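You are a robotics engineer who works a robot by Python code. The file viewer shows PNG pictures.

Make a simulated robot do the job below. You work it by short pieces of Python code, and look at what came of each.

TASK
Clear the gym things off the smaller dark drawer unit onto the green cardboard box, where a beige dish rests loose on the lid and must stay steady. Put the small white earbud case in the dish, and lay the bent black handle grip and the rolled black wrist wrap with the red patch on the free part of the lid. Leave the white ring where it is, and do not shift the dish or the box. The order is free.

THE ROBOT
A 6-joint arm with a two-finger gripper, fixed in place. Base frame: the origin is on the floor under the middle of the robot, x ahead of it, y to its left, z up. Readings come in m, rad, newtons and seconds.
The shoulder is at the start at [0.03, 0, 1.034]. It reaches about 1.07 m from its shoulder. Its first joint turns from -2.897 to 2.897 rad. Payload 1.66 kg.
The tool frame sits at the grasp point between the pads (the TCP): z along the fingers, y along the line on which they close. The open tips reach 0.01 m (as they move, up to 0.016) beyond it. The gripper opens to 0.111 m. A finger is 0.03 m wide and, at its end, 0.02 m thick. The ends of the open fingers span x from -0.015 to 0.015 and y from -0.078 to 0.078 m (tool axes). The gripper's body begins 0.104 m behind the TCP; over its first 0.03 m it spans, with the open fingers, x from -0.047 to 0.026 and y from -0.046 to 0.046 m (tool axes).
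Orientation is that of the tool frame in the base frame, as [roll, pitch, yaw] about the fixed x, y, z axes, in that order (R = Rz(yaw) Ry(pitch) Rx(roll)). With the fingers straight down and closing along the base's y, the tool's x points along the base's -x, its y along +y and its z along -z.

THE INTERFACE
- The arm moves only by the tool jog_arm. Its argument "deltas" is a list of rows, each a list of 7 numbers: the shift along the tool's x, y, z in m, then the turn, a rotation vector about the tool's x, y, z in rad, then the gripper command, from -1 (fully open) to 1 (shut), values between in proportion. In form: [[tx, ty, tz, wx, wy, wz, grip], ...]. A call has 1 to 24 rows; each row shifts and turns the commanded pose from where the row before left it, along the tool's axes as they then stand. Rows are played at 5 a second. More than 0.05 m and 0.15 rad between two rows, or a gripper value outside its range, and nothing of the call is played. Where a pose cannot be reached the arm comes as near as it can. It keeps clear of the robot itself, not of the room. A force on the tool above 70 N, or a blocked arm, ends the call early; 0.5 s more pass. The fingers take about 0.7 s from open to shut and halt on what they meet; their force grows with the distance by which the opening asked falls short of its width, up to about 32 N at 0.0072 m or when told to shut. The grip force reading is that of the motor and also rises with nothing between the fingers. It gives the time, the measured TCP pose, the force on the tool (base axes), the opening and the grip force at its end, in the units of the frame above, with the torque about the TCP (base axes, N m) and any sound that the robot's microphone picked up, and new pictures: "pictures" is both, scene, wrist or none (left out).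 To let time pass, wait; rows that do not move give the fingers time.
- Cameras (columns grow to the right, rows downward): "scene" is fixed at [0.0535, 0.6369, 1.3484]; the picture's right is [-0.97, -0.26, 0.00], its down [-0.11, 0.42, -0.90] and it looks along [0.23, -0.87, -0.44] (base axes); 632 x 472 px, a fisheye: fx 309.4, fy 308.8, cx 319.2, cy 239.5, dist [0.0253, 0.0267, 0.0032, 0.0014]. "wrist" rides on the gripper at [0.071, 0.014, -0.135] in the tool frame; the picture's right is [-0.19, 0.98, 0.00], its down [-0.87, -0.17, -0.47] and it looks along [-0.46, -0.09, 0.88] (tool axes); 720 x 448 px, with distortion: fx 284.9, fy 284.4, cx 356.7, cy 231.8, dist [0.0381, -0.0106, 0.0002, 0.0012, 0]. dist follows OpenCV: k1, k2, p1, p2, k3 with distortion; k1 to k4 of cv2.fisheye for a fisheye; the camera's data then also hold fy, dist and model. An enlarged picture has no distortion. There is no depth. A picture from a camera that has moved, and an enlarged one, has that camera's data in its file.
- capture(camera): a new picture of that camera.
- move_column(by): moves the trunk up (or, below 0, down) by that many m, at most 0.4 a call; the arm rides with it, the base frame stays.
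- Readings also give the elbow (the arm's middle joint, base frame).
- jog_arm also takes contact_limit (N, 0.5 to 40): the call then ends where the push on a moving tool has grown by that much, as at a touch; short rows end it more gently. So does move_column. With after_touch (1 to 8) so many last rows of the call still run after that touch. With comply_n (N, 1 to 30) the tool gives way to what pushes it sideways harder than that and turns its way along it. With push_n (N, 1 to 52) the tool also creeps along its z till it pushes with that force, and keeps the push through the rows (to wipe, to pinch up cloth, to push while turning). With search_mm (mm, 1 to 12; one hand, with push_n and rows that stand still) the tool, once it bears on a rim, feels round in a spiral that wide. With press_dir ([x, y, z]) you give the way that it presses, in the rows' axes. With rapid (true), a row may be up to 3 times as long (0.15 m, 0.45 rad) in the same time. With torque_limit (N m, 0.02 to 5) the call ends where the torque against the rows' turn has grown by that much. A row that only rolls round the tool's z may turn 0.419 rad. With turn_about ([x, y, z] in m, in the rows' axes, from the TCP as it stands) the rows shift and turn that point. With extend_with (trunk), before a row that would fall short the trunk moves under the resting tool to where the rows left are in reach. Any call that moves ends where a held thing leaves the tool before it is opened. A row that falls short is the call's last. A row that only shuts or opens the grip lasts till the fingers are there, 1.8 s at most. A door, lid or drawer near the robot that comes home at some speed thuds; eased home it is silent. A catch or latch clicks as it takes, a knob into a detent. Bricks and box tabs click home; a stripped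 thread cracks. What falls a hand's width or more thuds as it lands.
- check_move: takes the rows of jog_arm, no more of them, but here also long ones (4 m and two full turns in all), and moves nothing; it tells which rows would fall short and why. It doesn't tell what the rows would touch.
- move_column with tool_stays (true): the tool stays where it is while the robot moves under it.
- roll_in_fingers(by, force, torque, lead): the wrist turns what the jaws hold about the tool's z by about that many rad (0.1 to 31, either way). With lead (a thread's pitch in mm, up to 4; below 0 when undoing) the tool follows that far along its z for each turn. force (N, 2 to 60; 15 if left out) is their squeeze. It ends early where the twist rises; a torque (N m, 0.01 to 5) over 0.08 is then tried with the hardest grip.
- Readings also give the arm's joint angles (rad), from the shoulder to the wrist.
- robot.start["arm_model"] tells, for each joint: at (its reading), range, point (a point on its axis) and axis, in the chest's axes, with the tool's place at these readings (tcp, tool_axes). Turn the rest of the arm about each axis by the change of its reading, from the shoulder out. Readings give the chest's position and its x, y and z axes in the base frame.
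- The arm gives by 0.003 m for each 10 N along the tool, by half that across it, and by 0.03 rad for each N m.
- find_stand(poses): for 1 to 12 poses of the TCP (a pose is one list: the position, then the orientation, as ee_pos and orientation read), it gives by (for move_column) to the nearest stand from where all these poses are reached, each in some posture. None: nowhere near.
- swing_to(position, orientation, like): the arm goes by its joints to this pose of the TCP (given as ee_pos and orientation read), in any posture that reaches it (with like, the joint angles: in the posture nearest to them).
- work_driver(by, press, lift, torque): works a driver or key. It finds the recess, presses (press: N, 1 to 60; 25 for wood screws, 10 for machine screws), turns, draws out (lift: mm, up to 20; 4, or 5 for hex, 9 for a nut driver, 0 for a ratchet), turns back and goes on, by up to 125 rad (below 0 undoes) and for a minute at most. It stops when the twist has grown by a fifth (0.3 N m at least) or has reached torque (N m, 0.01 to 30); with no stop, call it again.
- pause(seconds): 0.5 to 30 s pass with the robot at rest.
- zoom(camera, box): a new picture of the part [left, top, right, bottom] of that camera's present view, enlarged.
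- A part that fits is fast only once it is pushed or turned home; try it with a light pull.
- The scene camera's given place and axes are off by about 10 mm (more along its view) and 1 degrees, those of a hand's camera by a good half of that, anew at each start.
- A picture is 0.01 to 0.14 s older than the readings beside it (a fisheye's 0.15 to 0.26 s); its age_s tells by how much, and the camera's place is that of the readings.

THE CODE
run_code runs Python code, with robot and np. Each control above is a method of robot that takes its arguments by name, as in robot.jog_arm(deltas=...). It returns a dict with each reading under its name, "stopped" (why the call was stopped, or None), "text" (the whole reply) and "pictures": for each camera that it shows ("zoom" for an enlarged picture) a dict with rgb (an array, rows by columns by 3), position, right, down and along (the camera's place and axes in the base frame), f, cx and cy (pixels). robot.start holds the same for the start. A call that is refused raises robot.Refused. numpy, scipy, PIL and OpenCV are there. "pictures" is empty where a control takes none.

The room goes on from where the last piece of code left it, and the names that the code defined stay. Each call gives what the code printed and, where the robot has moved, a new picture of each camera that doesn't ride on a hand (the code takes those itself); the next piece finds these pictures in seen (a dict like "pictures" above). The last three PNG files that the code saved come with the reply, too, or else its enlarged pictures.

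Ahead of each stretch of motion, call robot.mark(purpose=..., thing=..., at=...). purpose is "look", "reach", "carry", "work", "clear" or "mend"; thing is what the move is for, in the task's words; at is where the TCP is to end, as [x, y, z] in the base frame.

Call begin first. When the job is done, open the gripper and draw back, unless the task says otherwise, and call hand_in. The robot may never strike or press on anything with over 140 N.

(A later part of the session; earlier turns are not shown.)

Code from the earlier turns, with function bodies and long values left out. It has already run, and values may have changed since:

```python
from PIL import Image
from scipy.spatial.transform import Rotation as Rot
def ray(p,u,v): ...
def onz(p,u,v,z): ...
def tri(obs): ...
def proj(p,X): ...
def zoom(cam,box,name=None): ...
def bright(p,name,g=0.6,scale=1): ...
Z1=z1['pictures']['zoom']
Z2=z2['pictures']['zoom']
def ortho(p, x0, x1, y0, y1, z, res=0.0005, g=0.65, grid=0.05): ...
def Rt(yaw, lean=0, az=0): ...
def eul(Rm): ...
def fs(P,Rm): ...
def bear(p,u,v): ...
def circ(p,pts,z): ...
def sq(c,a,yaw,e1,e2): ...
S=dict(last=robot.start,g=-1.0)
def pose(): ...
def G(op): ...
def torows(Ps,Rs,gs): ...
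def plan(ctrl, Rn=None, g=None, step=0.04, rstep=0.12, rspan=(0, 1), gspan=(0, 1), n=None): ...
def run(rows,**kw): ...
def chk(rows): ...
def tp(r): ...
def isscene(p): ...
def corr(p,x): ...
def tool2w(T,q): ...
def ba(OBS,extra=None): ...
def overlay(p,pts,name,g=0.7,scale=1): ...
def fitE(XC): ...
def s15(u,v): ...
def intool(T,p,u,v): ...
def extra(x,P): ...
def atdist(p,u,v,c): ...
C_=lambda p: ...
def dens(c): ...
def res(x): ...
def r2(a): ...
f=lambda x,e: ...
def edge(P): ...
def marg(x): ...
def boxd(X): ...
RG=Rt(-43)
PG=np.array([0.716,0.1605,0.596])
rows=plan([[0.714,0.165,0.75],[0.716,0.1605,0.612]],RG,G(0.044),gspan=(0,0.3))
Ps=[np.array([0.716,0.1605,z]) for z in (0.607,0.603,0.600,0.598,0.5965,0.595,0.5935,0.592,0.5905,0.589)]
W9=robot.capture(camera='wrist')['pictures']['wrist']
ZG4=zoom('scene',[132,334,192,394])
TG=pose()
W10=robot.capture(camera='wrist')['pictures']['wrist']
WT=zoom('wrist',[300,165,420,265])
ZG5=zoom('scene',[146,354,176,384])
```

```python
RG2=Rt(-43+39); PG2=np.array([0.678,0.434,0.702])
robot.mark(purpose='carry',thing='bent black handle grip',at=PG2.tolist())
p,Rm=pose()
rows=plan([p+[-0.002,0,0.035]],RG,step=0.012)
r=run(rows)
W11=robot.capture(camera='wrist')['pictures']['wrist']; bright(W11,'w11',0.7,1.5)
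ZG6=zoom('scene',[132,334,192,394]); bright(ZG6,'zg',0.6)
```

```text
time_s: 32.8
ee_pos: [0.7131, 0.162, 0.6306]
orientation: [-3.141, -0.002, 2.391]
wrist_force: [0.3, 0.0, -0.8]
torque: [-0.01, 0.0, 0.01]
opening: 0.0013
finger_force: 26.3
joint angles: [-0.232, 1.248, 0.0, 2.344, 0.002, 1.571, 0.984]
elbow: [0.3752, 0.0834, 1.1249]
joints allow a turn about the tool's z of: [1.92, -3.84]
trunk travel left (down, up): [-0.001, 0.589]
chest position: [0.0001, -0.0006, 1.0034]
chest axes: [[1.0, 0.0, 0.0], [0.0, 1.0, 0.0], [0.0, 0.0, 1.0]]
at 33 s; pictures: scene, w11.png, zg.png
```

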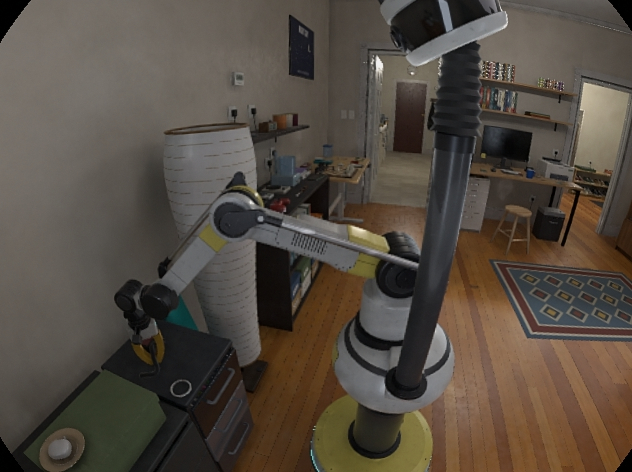

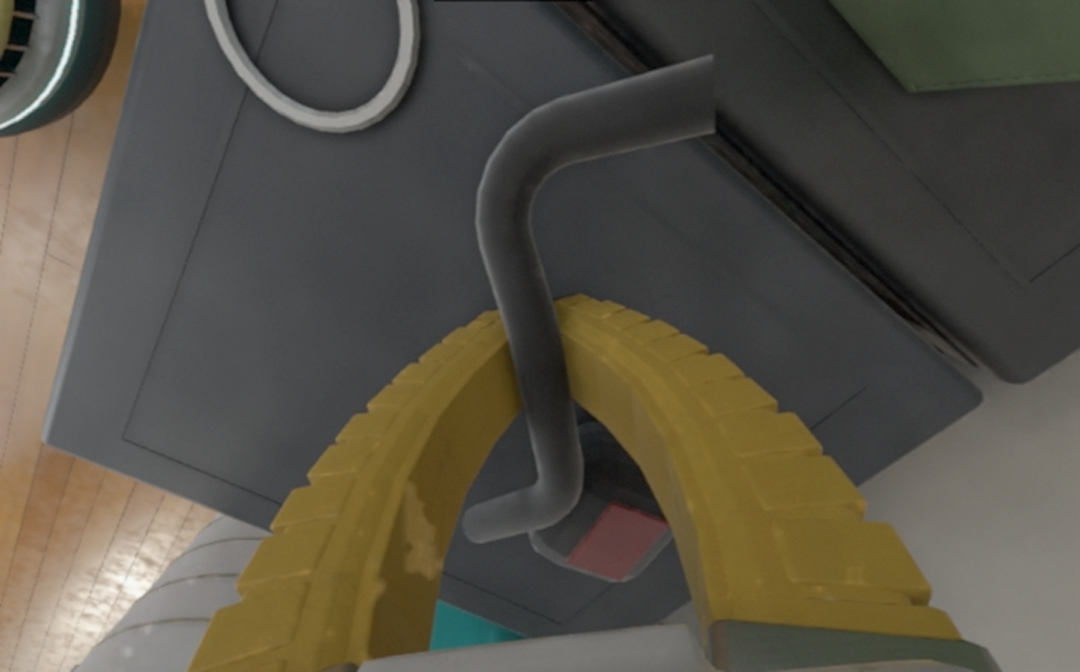

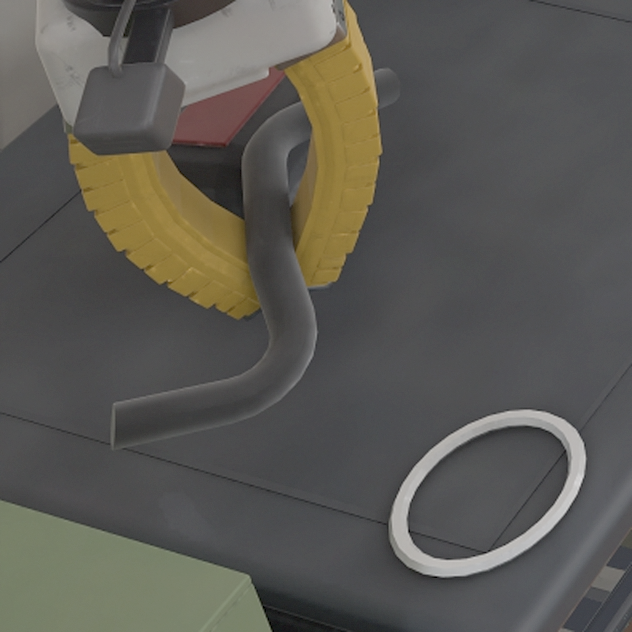

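```python
PG2=np.array([0.678,0.431,0.701])
robot.mark(purpose='carry',thing='bent black handle grip',at=PG2.tolist())
rows=plan([[0.712,0.160,0.71],[0.705,0.19,0.765],[0.68,0.40,0.765],[0.678,0.431,0.722]],RG2,rspan=(0.15,0.9),step=0.028)
GL=(np.array([[0.7078,0.248,0.604],[0.6784,0.2081,0.5899],[0.747,0.132,0.615],[0.7435,0.0769,0.5962],[0.7156,0.162,0.59]])-TG[0])@TG[1]
mins=[boxd(GL@Rm.T+P) for P,Rm in zip(S['Ps'],S['Rs'])]; print(np.array(mins))
chk(rows)
if min(mins)>0.025:
    r=run(rows)
    W12=robot.capture(camera='wrist')['pictures']['wrist']; bright(W12,'w12',0.7,1.5)
    ZB=zoom('scene',[50,360,170,472],'zb')
    Image.fromarray(ortho(C_(W12),0.55,0.82,0.28,0.65,0.684,0.0005)).save('o1.png')
```

```text
[0.0552 0.0552 0.0545 0.062  0.0749 0.0798 0.0817 0.0748 0.0735 0.0735
 0.072  0.0682 0.0612 0.0493 0.037  0.0306]
16 rows: every row is in reach
time_s: 36.5
ee_pos: [0.6798, 0.4304, 0.7212]
orientation: [-3.139, 0.007, 3.069]
wrist_force: [0.0, -0.1, -0.5]
torque: [-0.01, -0.01, 0.02]
opening: 0.0013
finger_force: 26.6
joint angles: [-0.586, 1.297, 0.0, 1.969, -0.005, 1.569, 0.66]
elbow: [0.33, 0.1988, 1.106]
joints allow a turn about the tool's z of: [2.269, -3.665]
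trunk travel left (down, up): [-0.001, 0.589]
chest position: [0.0002, -0.0006, 1.0034]
chest axes: [[1.0, 0.0001, -0.0001], [-0.0001, 1.0, 0.0], [0.0001, 0.0, 1.0]]
at 36 s; pictures: scene, w12.png, zb.png, o1.png
```

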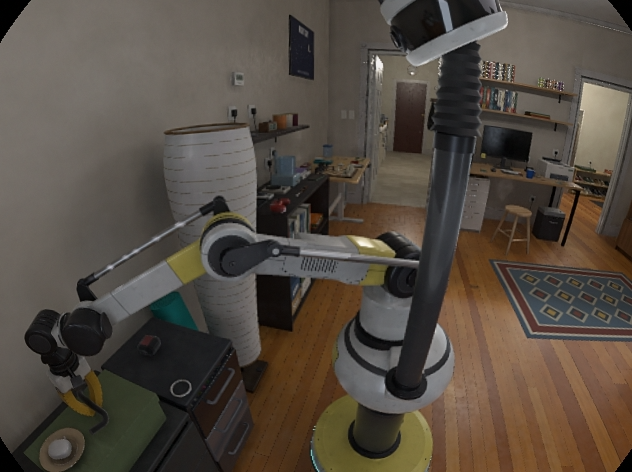

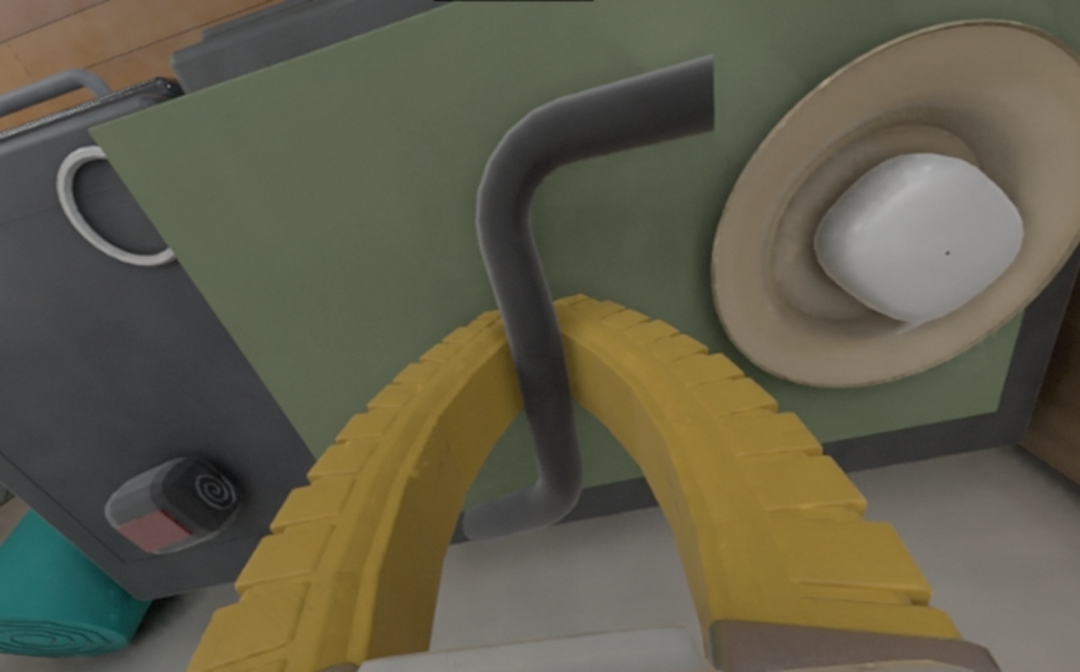

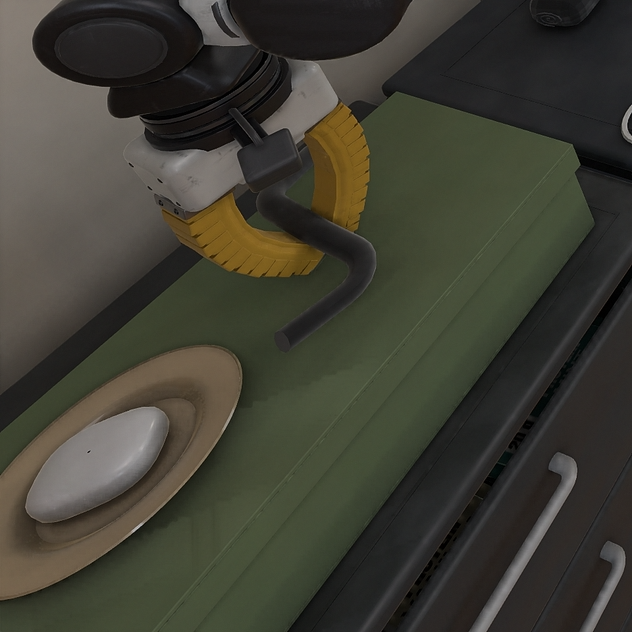

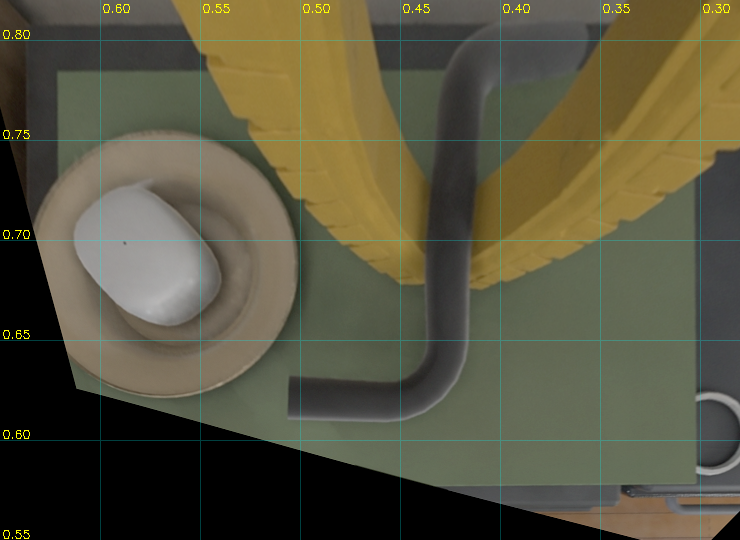

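```python
Ps=[np.array([0.678,0.431,z]) for z in (0.715,0.709,0.706,0.704,0.7025,0.701,0.6995,0.698,0.6965,0.695)]
r=run(torows(Ps,[RG2]*len(Ps),[1.0]*len(Ps)),contact_limit=2)
ZB=zoom('scene',[50,360,170,472],'zb')
W13=robot.capture(camera='wrist')['pictures']['wrist']; bright(W13,'w13',0.7,1.5)
```

```text
time_s: 39.1
ee_pos: [0.676, 0.4324, 0.6988]
orientation: [3.141, -0.005, 3.068]
wrist_force: [0.2, 1.0, 0.7]
torque: [0.04, 0.02, 0.01]
opening: 0.001
finger_force: 26.8
joint angles: [-0.586, 1.333, 0.0, 1.998, 0.005, 1.574, 0.66]
elbow: [0.3351, 0.2012, 1.0927]
joints allow a turn about the tool's z of: [2.269, -3.665]
trunk travel left (down, up): [-0.001, 0.589]
chest position: [0.0001, -0.0006, 1.0034]
chest axes: [[1.0, 0.0, 0.0], [0.0, 1.0, 0.0], [0.0, 0.0, 1.0]]
stopped in row 10: the force on the tool changed by as much as was asked; the commanded pose now lies on the row's line, as far along as the tool got
at 39 s; pictures: scene, zb.png, w13.png
```

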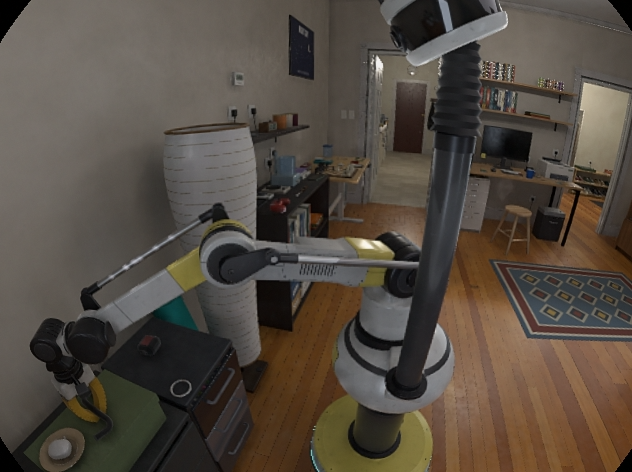

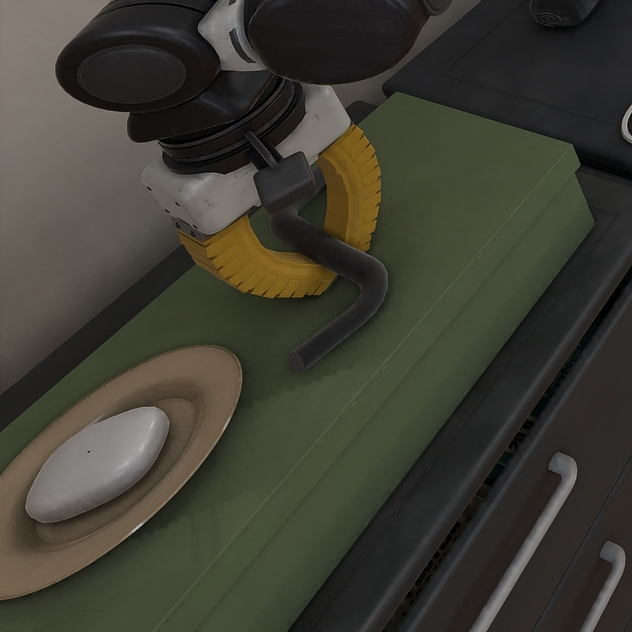

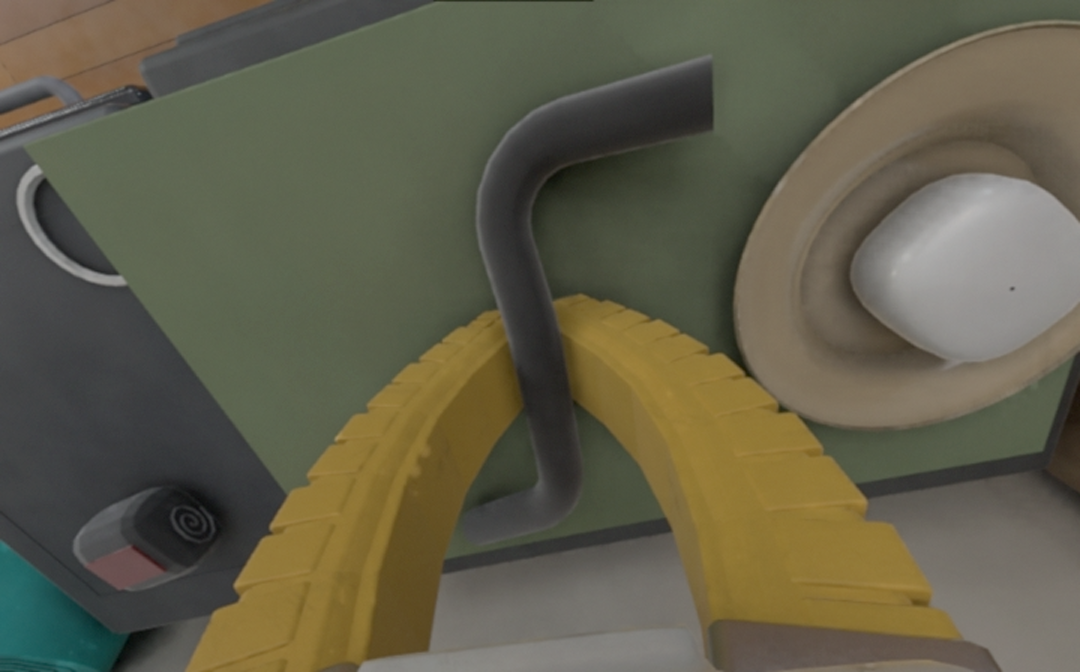

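```python
p,Rm=pose()
robot.mark(purpose='clear',thing='bent black handle grip',at=(p+[0,0,0.05]).tolist())
dz=[0.0005,0.0015,0.002,0.0025,0.003,0.003,0.004,0.012,0.03,0.05]
gs=[G(o) for o in (0.007,0.013,0.018,0.025,0.034,0.038,0.038,0.038,0.038,0.038)]
r=run(torows([p+[0,0,d] for d in dz],[Rm]*len(dz),gs))
ZB2=zoom('scene',[50,360,170,472],'zb')
W14=robot.capture(camera='wrist')['pictures']['wrist']; bright(W14,'w14',0.7,1.5)
Image.fromarray(np.hstack([ortho(C_(W14),0.55,0.82,0.28,0.65,0.693,0.0006),ortho(C_(ZB2),0.55,0.82,0.28,0.65,0.693,0.0006)])).save('o1.png')
```

```text
time_s: 41.8
ee_pos: [0.6772, 0.4338, 0.7488]
orientation: [3.141, -0.003, 3.068]
wrist_force: [0.4, -0.3, 0.0]
torque: [0.03, 0.02, 0.0]
opening: 0.039
finger_force: 1.5
joint angles: [-0.588, 1.253, 0.0, 1.93, 0.003, 1.571, 0.661]
elbow: [0.3247, 0.1976, 1.1204]
joints allow a turn about the tool's z of: [2.269, -3.665]
trunk travel left (down, up): [-0.001, 0.589]
chest position: [0.0002, -0.0006, 1.0034]
chest axes: [[1.0, 0.0, -0.0001], [0.0, 1.0, 0.0], [0.0001, 0.0, 1.0]]
at 42 s; pictures: scene, zb.png, w14.png, o1.png
```

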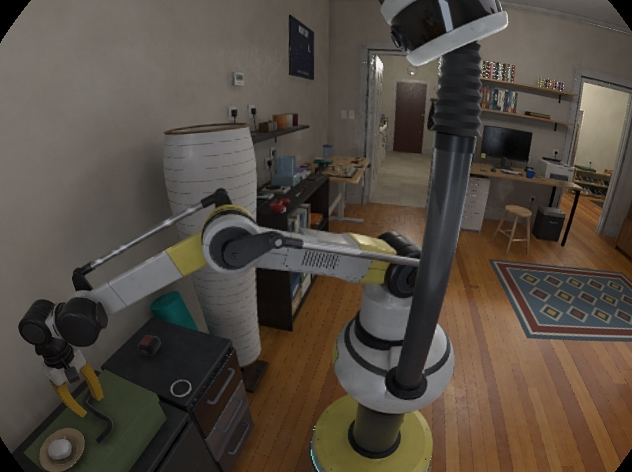

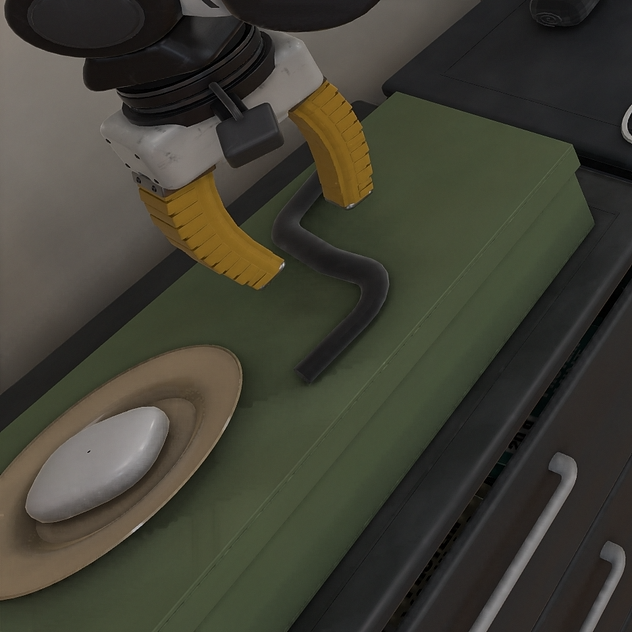

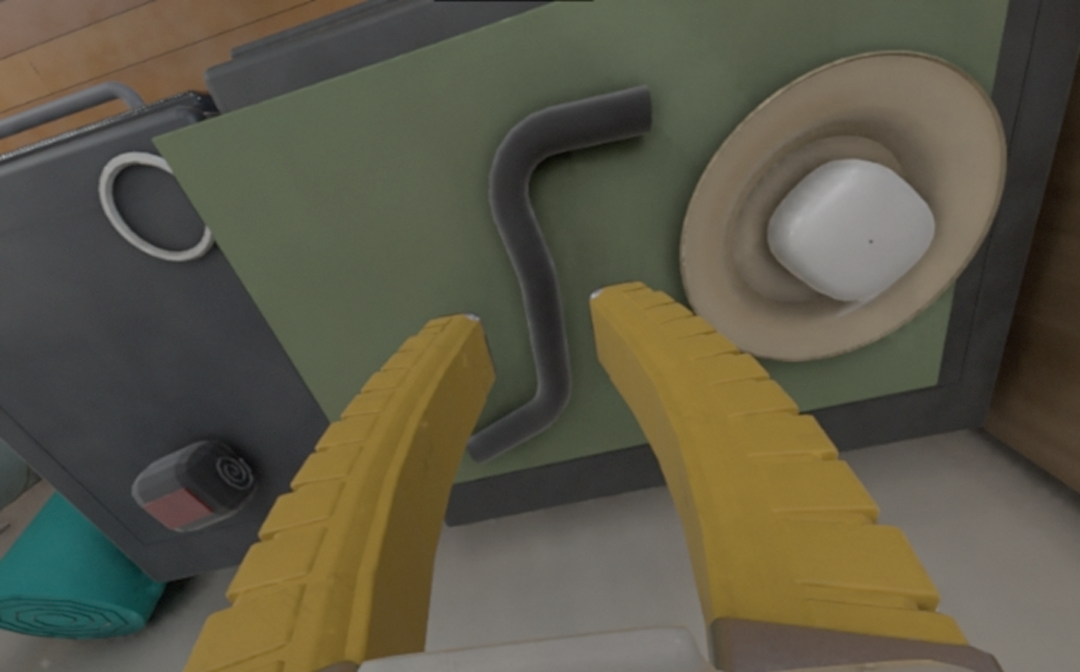

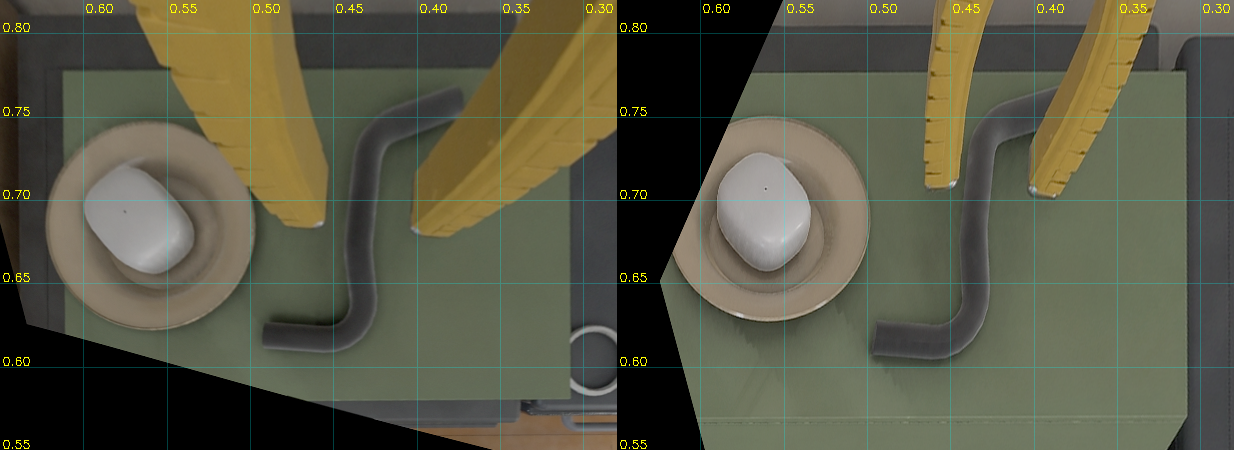

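```python
PW=np.array([0.801,0.105,0.605])
for lean in (3,4,5,6,7,8): print(lean,fs(PW,Rt(-79,lean,8)))
RW=Rt(-79,7,8)
robot.mark(purpose='reach',thing='rolled black wrist wrap with the red patch',at=PW.tolist())
rows=plan([[0.68,0.42,0.775],[0.785,0.12,0.78],PW-0.07*RW[:,2]],RW,G(0.10),rspan=(0,0.9))
c=robot.check_move(deltas=rows+[[0,0,0.035,0,0,0,G(.1)],[0,0,0.038,0,0,0,G(.1)]]); print(len(rows),c['text'])
if c['text'].startswith('every row'):
    r=run(rows)
    W15=robot.capture(camera='wrist')['pictures']['wrist']; bright(W15,'w15',0.7,1.5)
    WW2=zoom('wrist',[260,130,460,290]); bright(WW2,'ww',0.6)
    Image.fromarray(ortho(C_(W15),0.70,0.90,0.0,0.20,0.605,0.0004,grid=0.02)).save('o1.png')
```

```text
3 by: None
4 by: 0.0
5 by: 0.0
6 by: 0.0
7 by: 0.0
8 by: 0.0
15 every row is in reach
time_s: 45.2
ee_pos: [0.7949, 0.1025, 0.674]
orientation: [3.023, 0.005, 1.765]
wrist_force: [0.7, 0.3, 0.1]
torque: [-0.03, 0.0, -0.01]
opening: 0.0983
finger_force: 0.1
joint angles: [-0.134, 1.262, 0.0, 2.173, 0.0, 1.452, 1.51]
elbow: [0.3837, 0.0465, 1.1157]
joints allow a turn about the tool's z of: [1.396, -4.363]
trunk travel left (down, up): [-0.001, 0.589]
chest position: [-0.0, -0.0006, 1.0034]
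chest axes: [[1.0, 0.0, 0.0001], [0.0, 1.0, 0.0], [-0.0001, 0.0, 1.0]]
at 45 s; pictures: scene, w15.png, ww.png, o1.png
```

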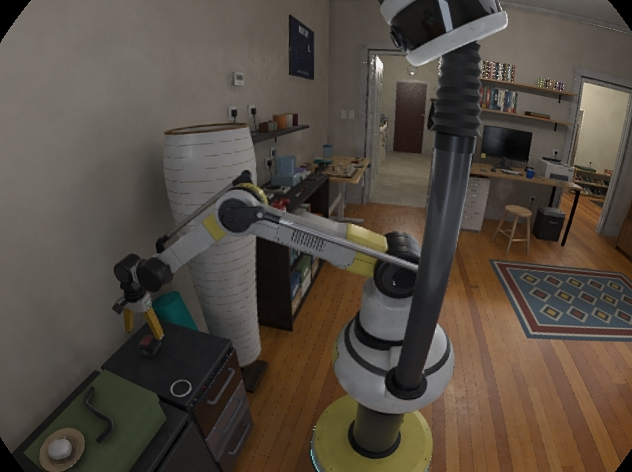

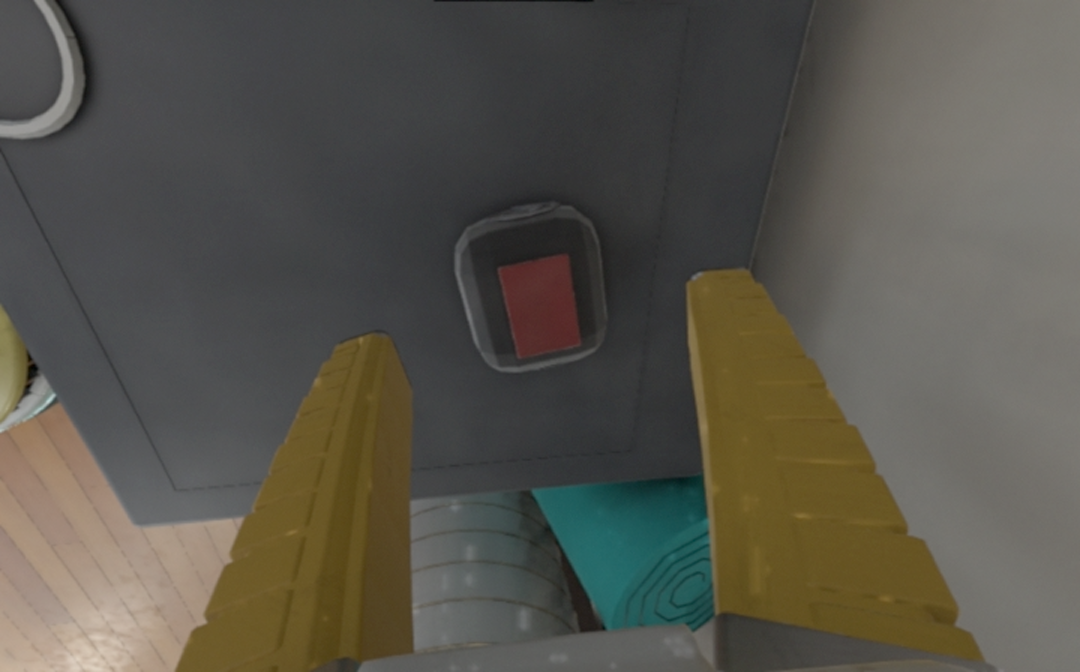

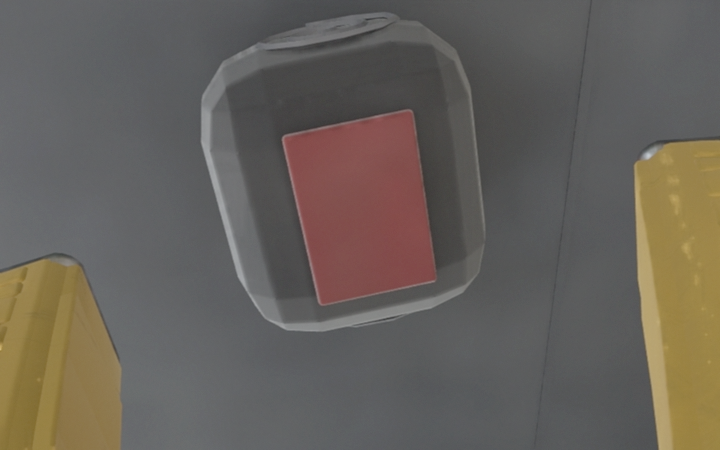

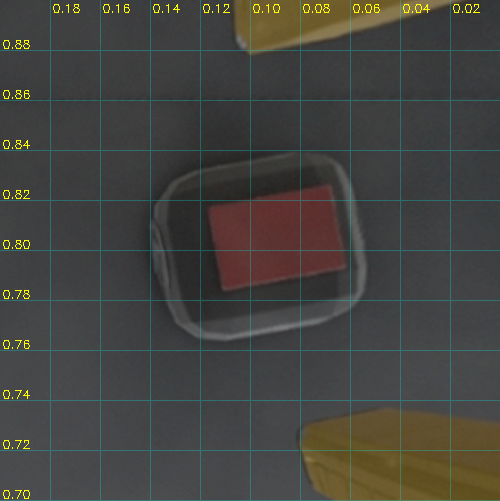

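```python
print(np.mean([onz(C_(WW2),*q,0.628) for q in ((283,135),(412,110),(436,281),(319,305))],axis=0))
PW=np.array([0.802,0.102,0.605]); RW=Rt(-79.5,6,8)
robot.mark(purpose='reach',thing='rolled black wrist wrap with the red patch',at=PW.tolist())
rows=plan([PW],RW,G(0.092),step=0.02,gspan=(0.5,1))
rows+=[[0,0,0,0,0,0,G(0.076)],[0,0,0,0,0,0,G(0.055)],[0,0,0,0,0,0,G(0.055)],[0,0,0,0,0,0,G(0.055)]]
chk(rows); r=run(rows); TW=pose()
W16=robot.capture(camera='wrist')['pictures']['wrist']; bright(W16,'w16',0.7,1.5)
ZW2=zoom('scene',[120,312,176,368]); bright(ZW2,'zw',0.6)
```

```text
[0.8022 0.0984 0.628 ]
10 rows: every row is in reach
time_s: 48.3
ee_pos: [0.8014, 0.1013, 0.6045]
orientation: [3.031, 0.008, 1.751]
wrist_force: [0.6, -0.3, 0.0]
mean force: [-0.3, 0.2, 0.12]
torque: [-0.01, 0.0, -0.01]
opening: 0.0566
finger_force: 5.5
joint angles: [-0.131, 1.431, 0.0, 2.197, -0.003, 1.461, 1.52]
elbow: [0.3977, 0.0461, 1.0579]
joints allow a turn about the tool's z of: [1.396, -4.538]
trunk travel left (down, up): [-0.001, 0.589]
chest position: [0.0001, -0.0006, 1.0034]
chest axes: [[1.0, 0.0, 0.0], [0.0, 1.0, 0.0], [0.0, 0.0, 1.0]]
at 48 s; pictures: scene, w16.png, zw.png
```

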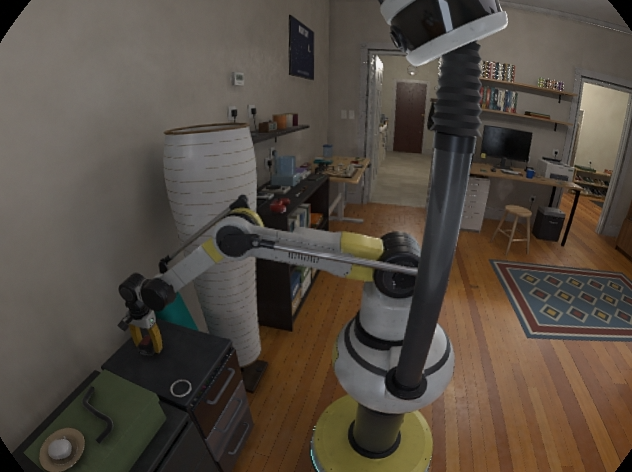

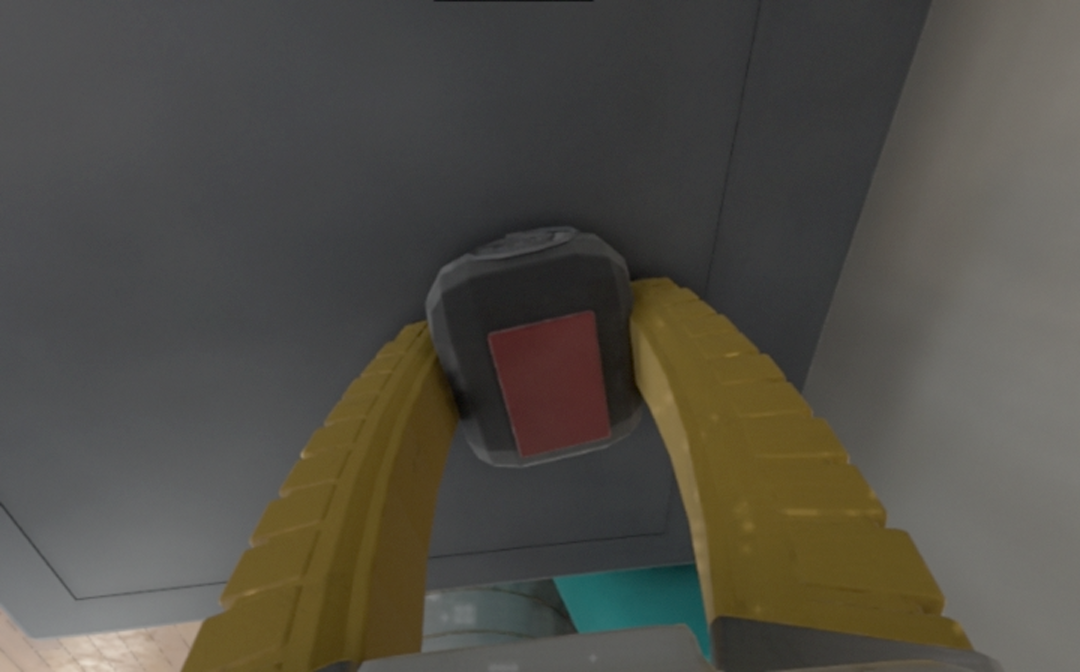

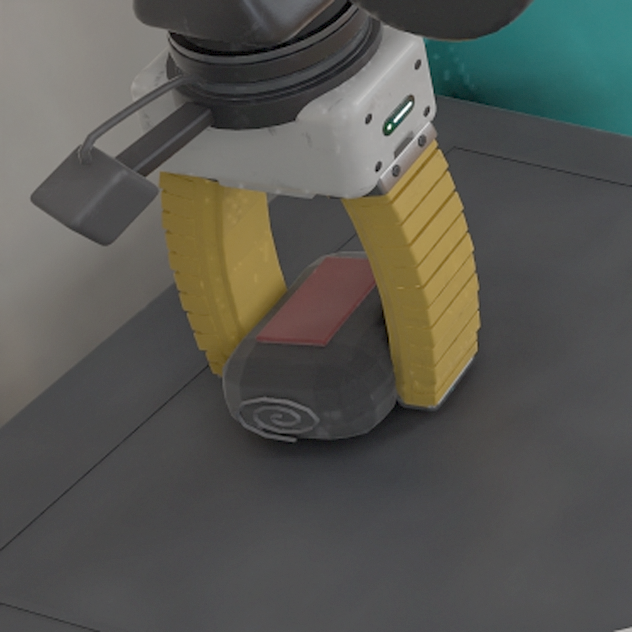

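```python
r=run([[0,0,0,0,0,0,G(0.046)],[0,0,0,0,0,0,G(0.046)]]); TW=pose()
if r['finger_force']>14 and r['opening']>0.047:
    RW2=Rot.from_euler('z',-10,degrees=True).as_matrix()@TW[1]; PW2=np.array([0.657,0.364,0.7065])
    robot.mark(purpose='carry',thing='rolled black wrist wrap with the red patch',at=PW2.tolist())
    rows=plan([[0.795,0.101,0.70],[0.745,0.18,0.77],[0.665,0.345,0.77],[0.657,0.364,0.728]],RW2,rspan=(0.15,0.9),step=0.032)
    WL=(np.array([[0.802+a*0.04,0.102+b*0.042,0.582] for a in(-1,1) for b in (-1,1)])-TW[0])@TW[1]
    mins=[boxd(WL@Rm.T+P) for P,Rm in zip(S['Ps'],S['Rs'])]; print(np.array(mins))
    c=robot.check_move(deltas=rows); print(c['text'])
    if min(mins)>0.018 and c['text'].startswith('every row'):
        r=run(rows)
W17=robot.capture(camera='wrist')['pictures']['wrist']; bright(W17,'w17',0.7,1.5)
ZB3=zoom('scene',[50,360,170,472],'zb')
```

```text
time_s: 49.5
ee_pos: [0.8014, 0.1013, 0.6044]
orientation: [3.031, 0.008, 1.751]
wrist_force: [0.3, 0.5, 0.1]
mean force: [-0.16, 0.02, 0.26]
torque: [0.01, 0.0, 0.02]
opening: 0.0475
finger_force: 7.8
joint angles: [-0.131, 1.431, 0.0, 2.197, -0.003, 1.461, 1.52]
elbow: [0.3977, 0.0461, 1.0579]
joints allow a turn about the tool's z of: [1.396, -4.538]
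trunk travel left (down, up): [-0.001, 0.589]
chest position: [0.0001, -0.0006, 1.0034]
chest axes: [[1.0, 0.0, 0.0], [0.0, 1.0, 0.0], [0.0, 0.0, 1.0]]
at 50 s; pictures: scene, w17.png, zb.png
```

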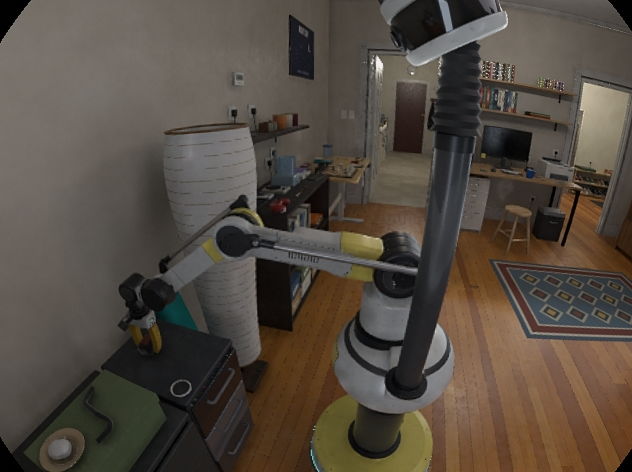

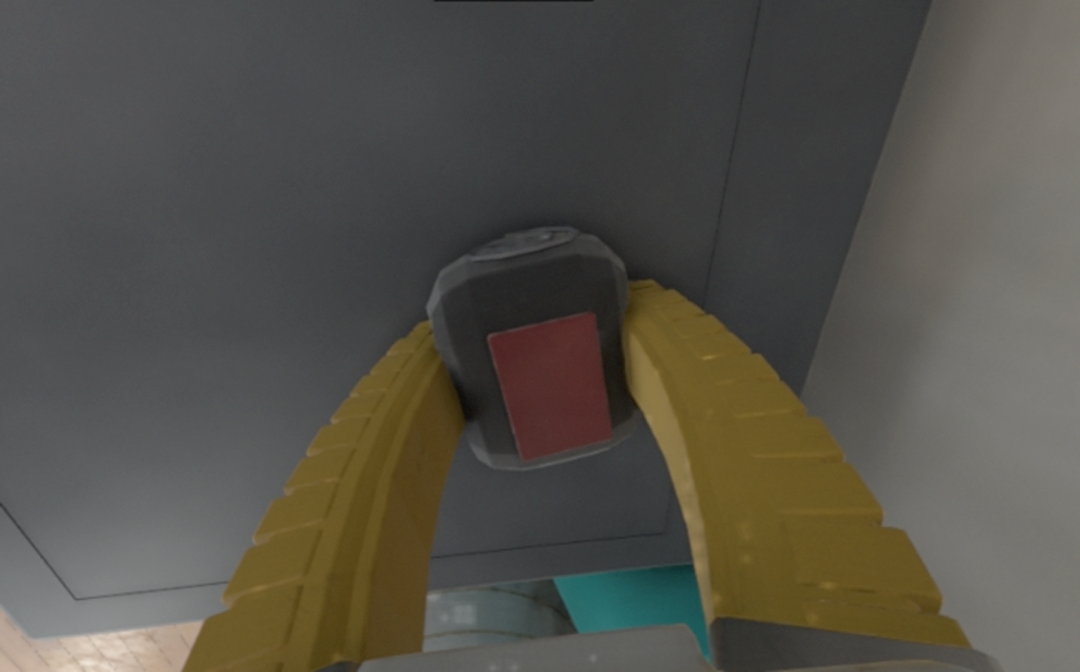

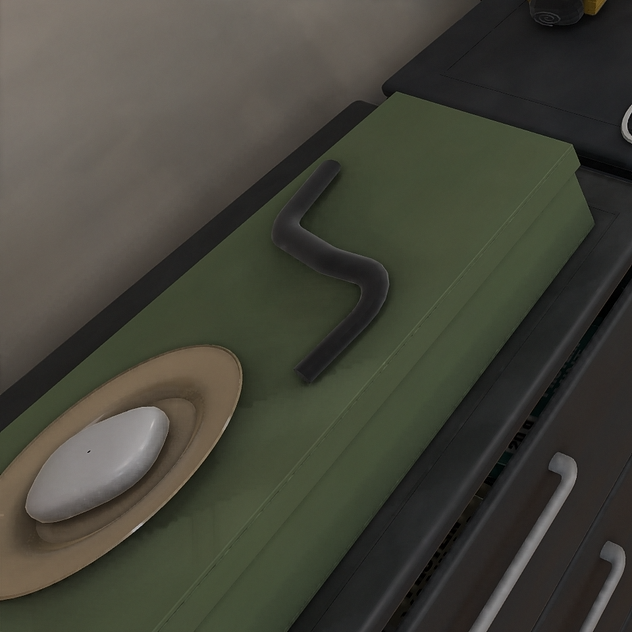

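```python
RW2=Rot.from_euler('z',-10,degrees=True).as_matrix()@TW[1]; PW2=np.array([0.657,0.364,0.7065])
robot.mark(purpose='carry',thing='rolled black wrist wrap with the red patch',at=PW2.tolist())
rows=plan([[0.795,0.101,0.70],[0.745,0.18,0.77],[0.665,0.345,0.77],[0.657,0.364,0.728]],RW2,G(0.042),gspan=(0,0.01),rspan=(0.15,0.9),step=0.03)
WL=(np.array([[0.802+a*0.04,0.102+b*0.042,0.582] for a in(-1,1) for b in (-1,1)])-TW[0])@TW[1]
mins=[boxd(WL@Rm.T+P) for P,Rm in zip(S['Ps'],S['Rs'])]; print(np.array(mins))
c=robot.check_move(deltas=rows); print(len(rows),c['text'])
if min(mins)>0.018 and c['text'].startswith('every row'):
    r=run(rows)
W17=robot.capture(camera='wrist')['pictures']['wrist']; bright(W17,'w17',0.7,1.5)
ZB3=zoom('scene',[50,360,170,472],'zb')
```

```text
[0.1589 0.158  0.1545 0.1467 0.1343 0.1194 0.1029 0.0866 0.0728 0.0645
 0.0635 0.0616 0.0558 0.0435 0.0292 0.0216]
16 every row is in reach
time_s: 53.1
ee_pos: [0.6571, 0.3618, 0.7291]
orientation: [3.04, 0.007, 1.581]
wrist_force: [0.2, -0.8, -0.1]
torque: [0.02, 0.01, -0.02]
opening: 0.0444
finger_force: 8.2
joint angles: [-0.546, 1.061, 0.0, 2.218, -0.059, 1.485, 2.108]
elbow: [0.3067, 0.1696, 1.1874]
joints allow a turn about the tool's z of: [0.873, -5.061]
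trunk travel left (down, up): [-0.001, 0.589]
chest position: [0.0002, -0.0006, 1.0034]
chest axes: [[1.0, 0.0001, -0.0001], [-0.0001, 1.0, 0.0], [0.0001, 0.0, 1.0]]
at 53 s; pictures: scene, w17.png, zb.png
```

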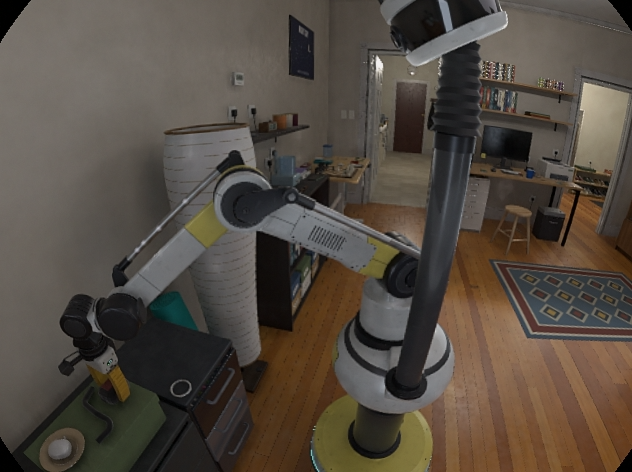

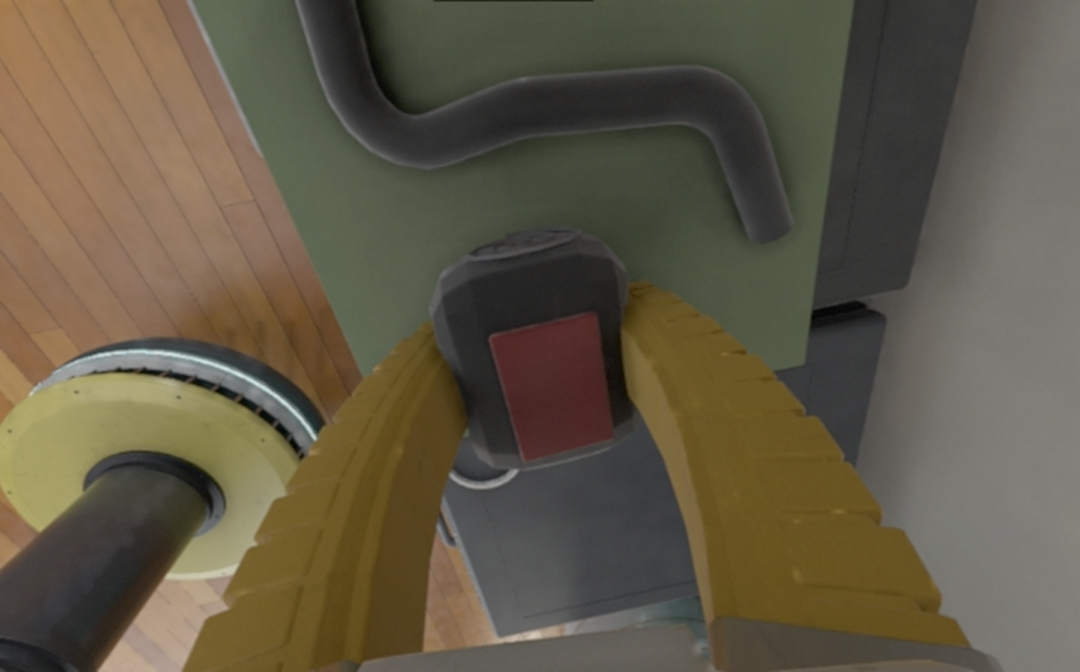

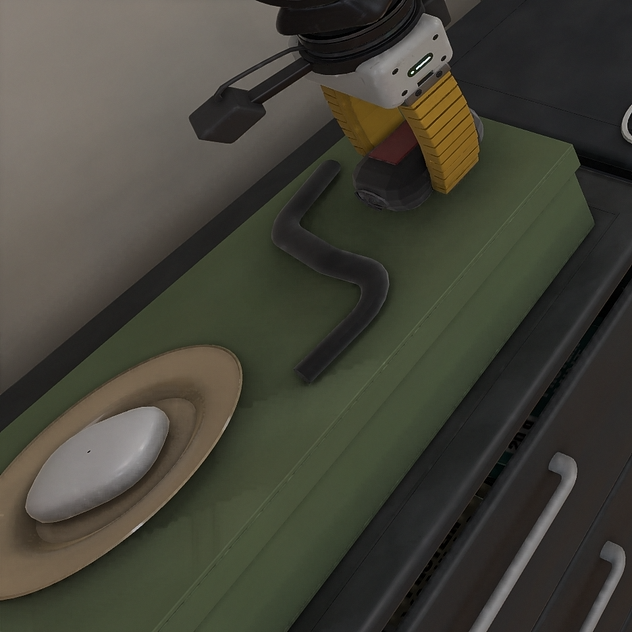

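```python
Ps=[np.array([0.657,0.364,z]) for z in (0.722,0.715,0.711,0.709,0.7075,0.706,0.7048)]
r=run(torows(Ps,[RW2]*len(Ps),[S['g']]*len(Ps)),contact_limit=2)
ZB4=zoom('scene',[85,365,145,425]); bright(ZB4,'zb',0.7)
```

```text
time_s: 55.0
ee_pos: [0.6554, 0.3646, 0.707]
orientation: [3.03, 0.004, 1.583]
wrist_force: [0.8, 0.1, 1.2]
torque: [0.01, -0.01, -0.03]
opening: 0.0444
finger_force: 8.5
joint angles: [-0.55, 1.1, 0.0, 2.257, -0.061, 1.477, 2.114]
elbow: [0.3128, 0.1755, 1.1715]
joints allow a turn about the tool's z of: [0.873, -5.061]
trunk travel left (down, up): [-0.001, 0.589]
chest position: [0.0001, -0.0006, 1.0034]
chest axes: [[1.0, 0.0, 0.0], [0.0, 1.0, 0.0], [0.0, 0.0, 1.0]]
at 55 s; pictures: scene, zb.png
```

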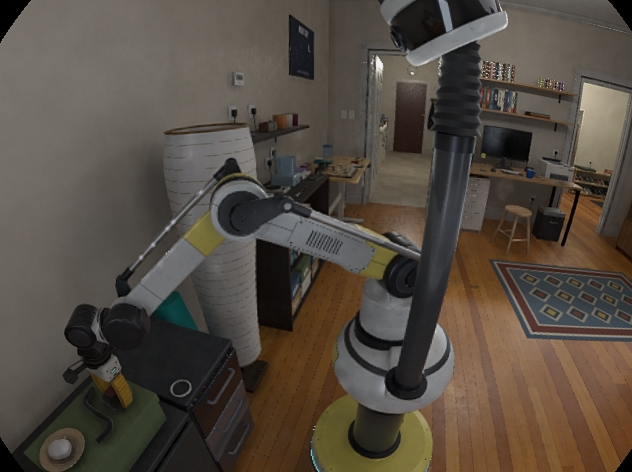

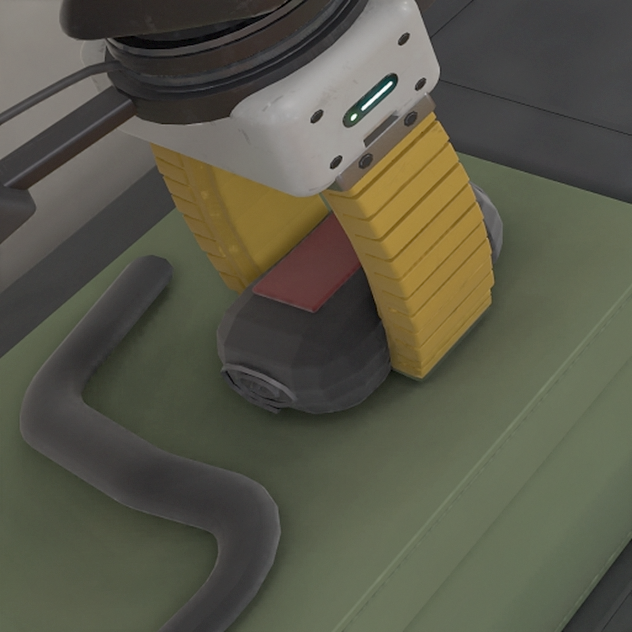

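```python
p,Rm=pose(); PF=p+np.array([-0.055,0,0.16])
robot.mark(purpose='clear',thing='rolled black wrist wrap with the red patch',at=PF.tolist())
ds=[0,0.0005,0.001,0.0015,0.003,0.012,0.032,0.06]
Ps=[p-d*Rm[:,2] for d in ds]+[p+np.array(d) for d in ([-0.016,0,0.095],[-0.033,0,0.128],[-0.048,0,0.151],[-0.055,0,0.16])]
gs=[G(o) for o in (0.056,0.07,0.084,0.09,0.09,0.09,0.09,0.1,0.111,0.111,0.111,0.111)]
r=run(torows(Ps,[Rm]*len(Ps),gs))
W18=robot.capture(camera='wrist')['pictures']['wrist']; bright(W18,'w18',0.7,1.5)
A1=zoom('scene',[110,310,250,415]); A2=zoom('scene',[10,350,190,472])
Image.fromarray(np.vstack([np.hstack([Z1['rgb'],A1['rgb']]),np.hstack([Z2['rgb'][:400],A2['rgb'][:400]])])).save('cmp.png')
ZB5=zoom('scene',[50,360,170,472]); Image.fromarray(np.hstack([ortho(C_(W18),0.55,0.82,0.28,0.65,0.69,0.0006),ortho(C_(ZB5),0.55,0.82,0.28,0.65,0.69,0.0006)])).save('o1.png')
```

```text
time_s: 58.9
ee_pos: [0.5998, 0.3678, 0.8663]
orientation: [3.027, 0.006, 1.579]
wrist_force: [-0.6, 0.4, 0.5]
torque: [0.01, -0.04, -0.01]
opening: 0.1108
finger_force: 0.1
joint angles: [-0.599, 0.738, 0.0, 2.073, -0.07, 1.48, 2.162]
elbow: [0.2378, 0.1419, 1.2811]
joints allow a turn about the tool's z of: [0.698, -5.061]
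trunk travel left (down, up): [-0.001, 0.589]
chest position: [0.0001, -0.0006, 1.0034]
chest axes: [[1.0, 0.0, 0.0], [0.0, 1.0, 0.0], [0.0, 0.0, 1.0]]
at 59 s; pictures: scene, w18.png, cmp.png, o1.png
```

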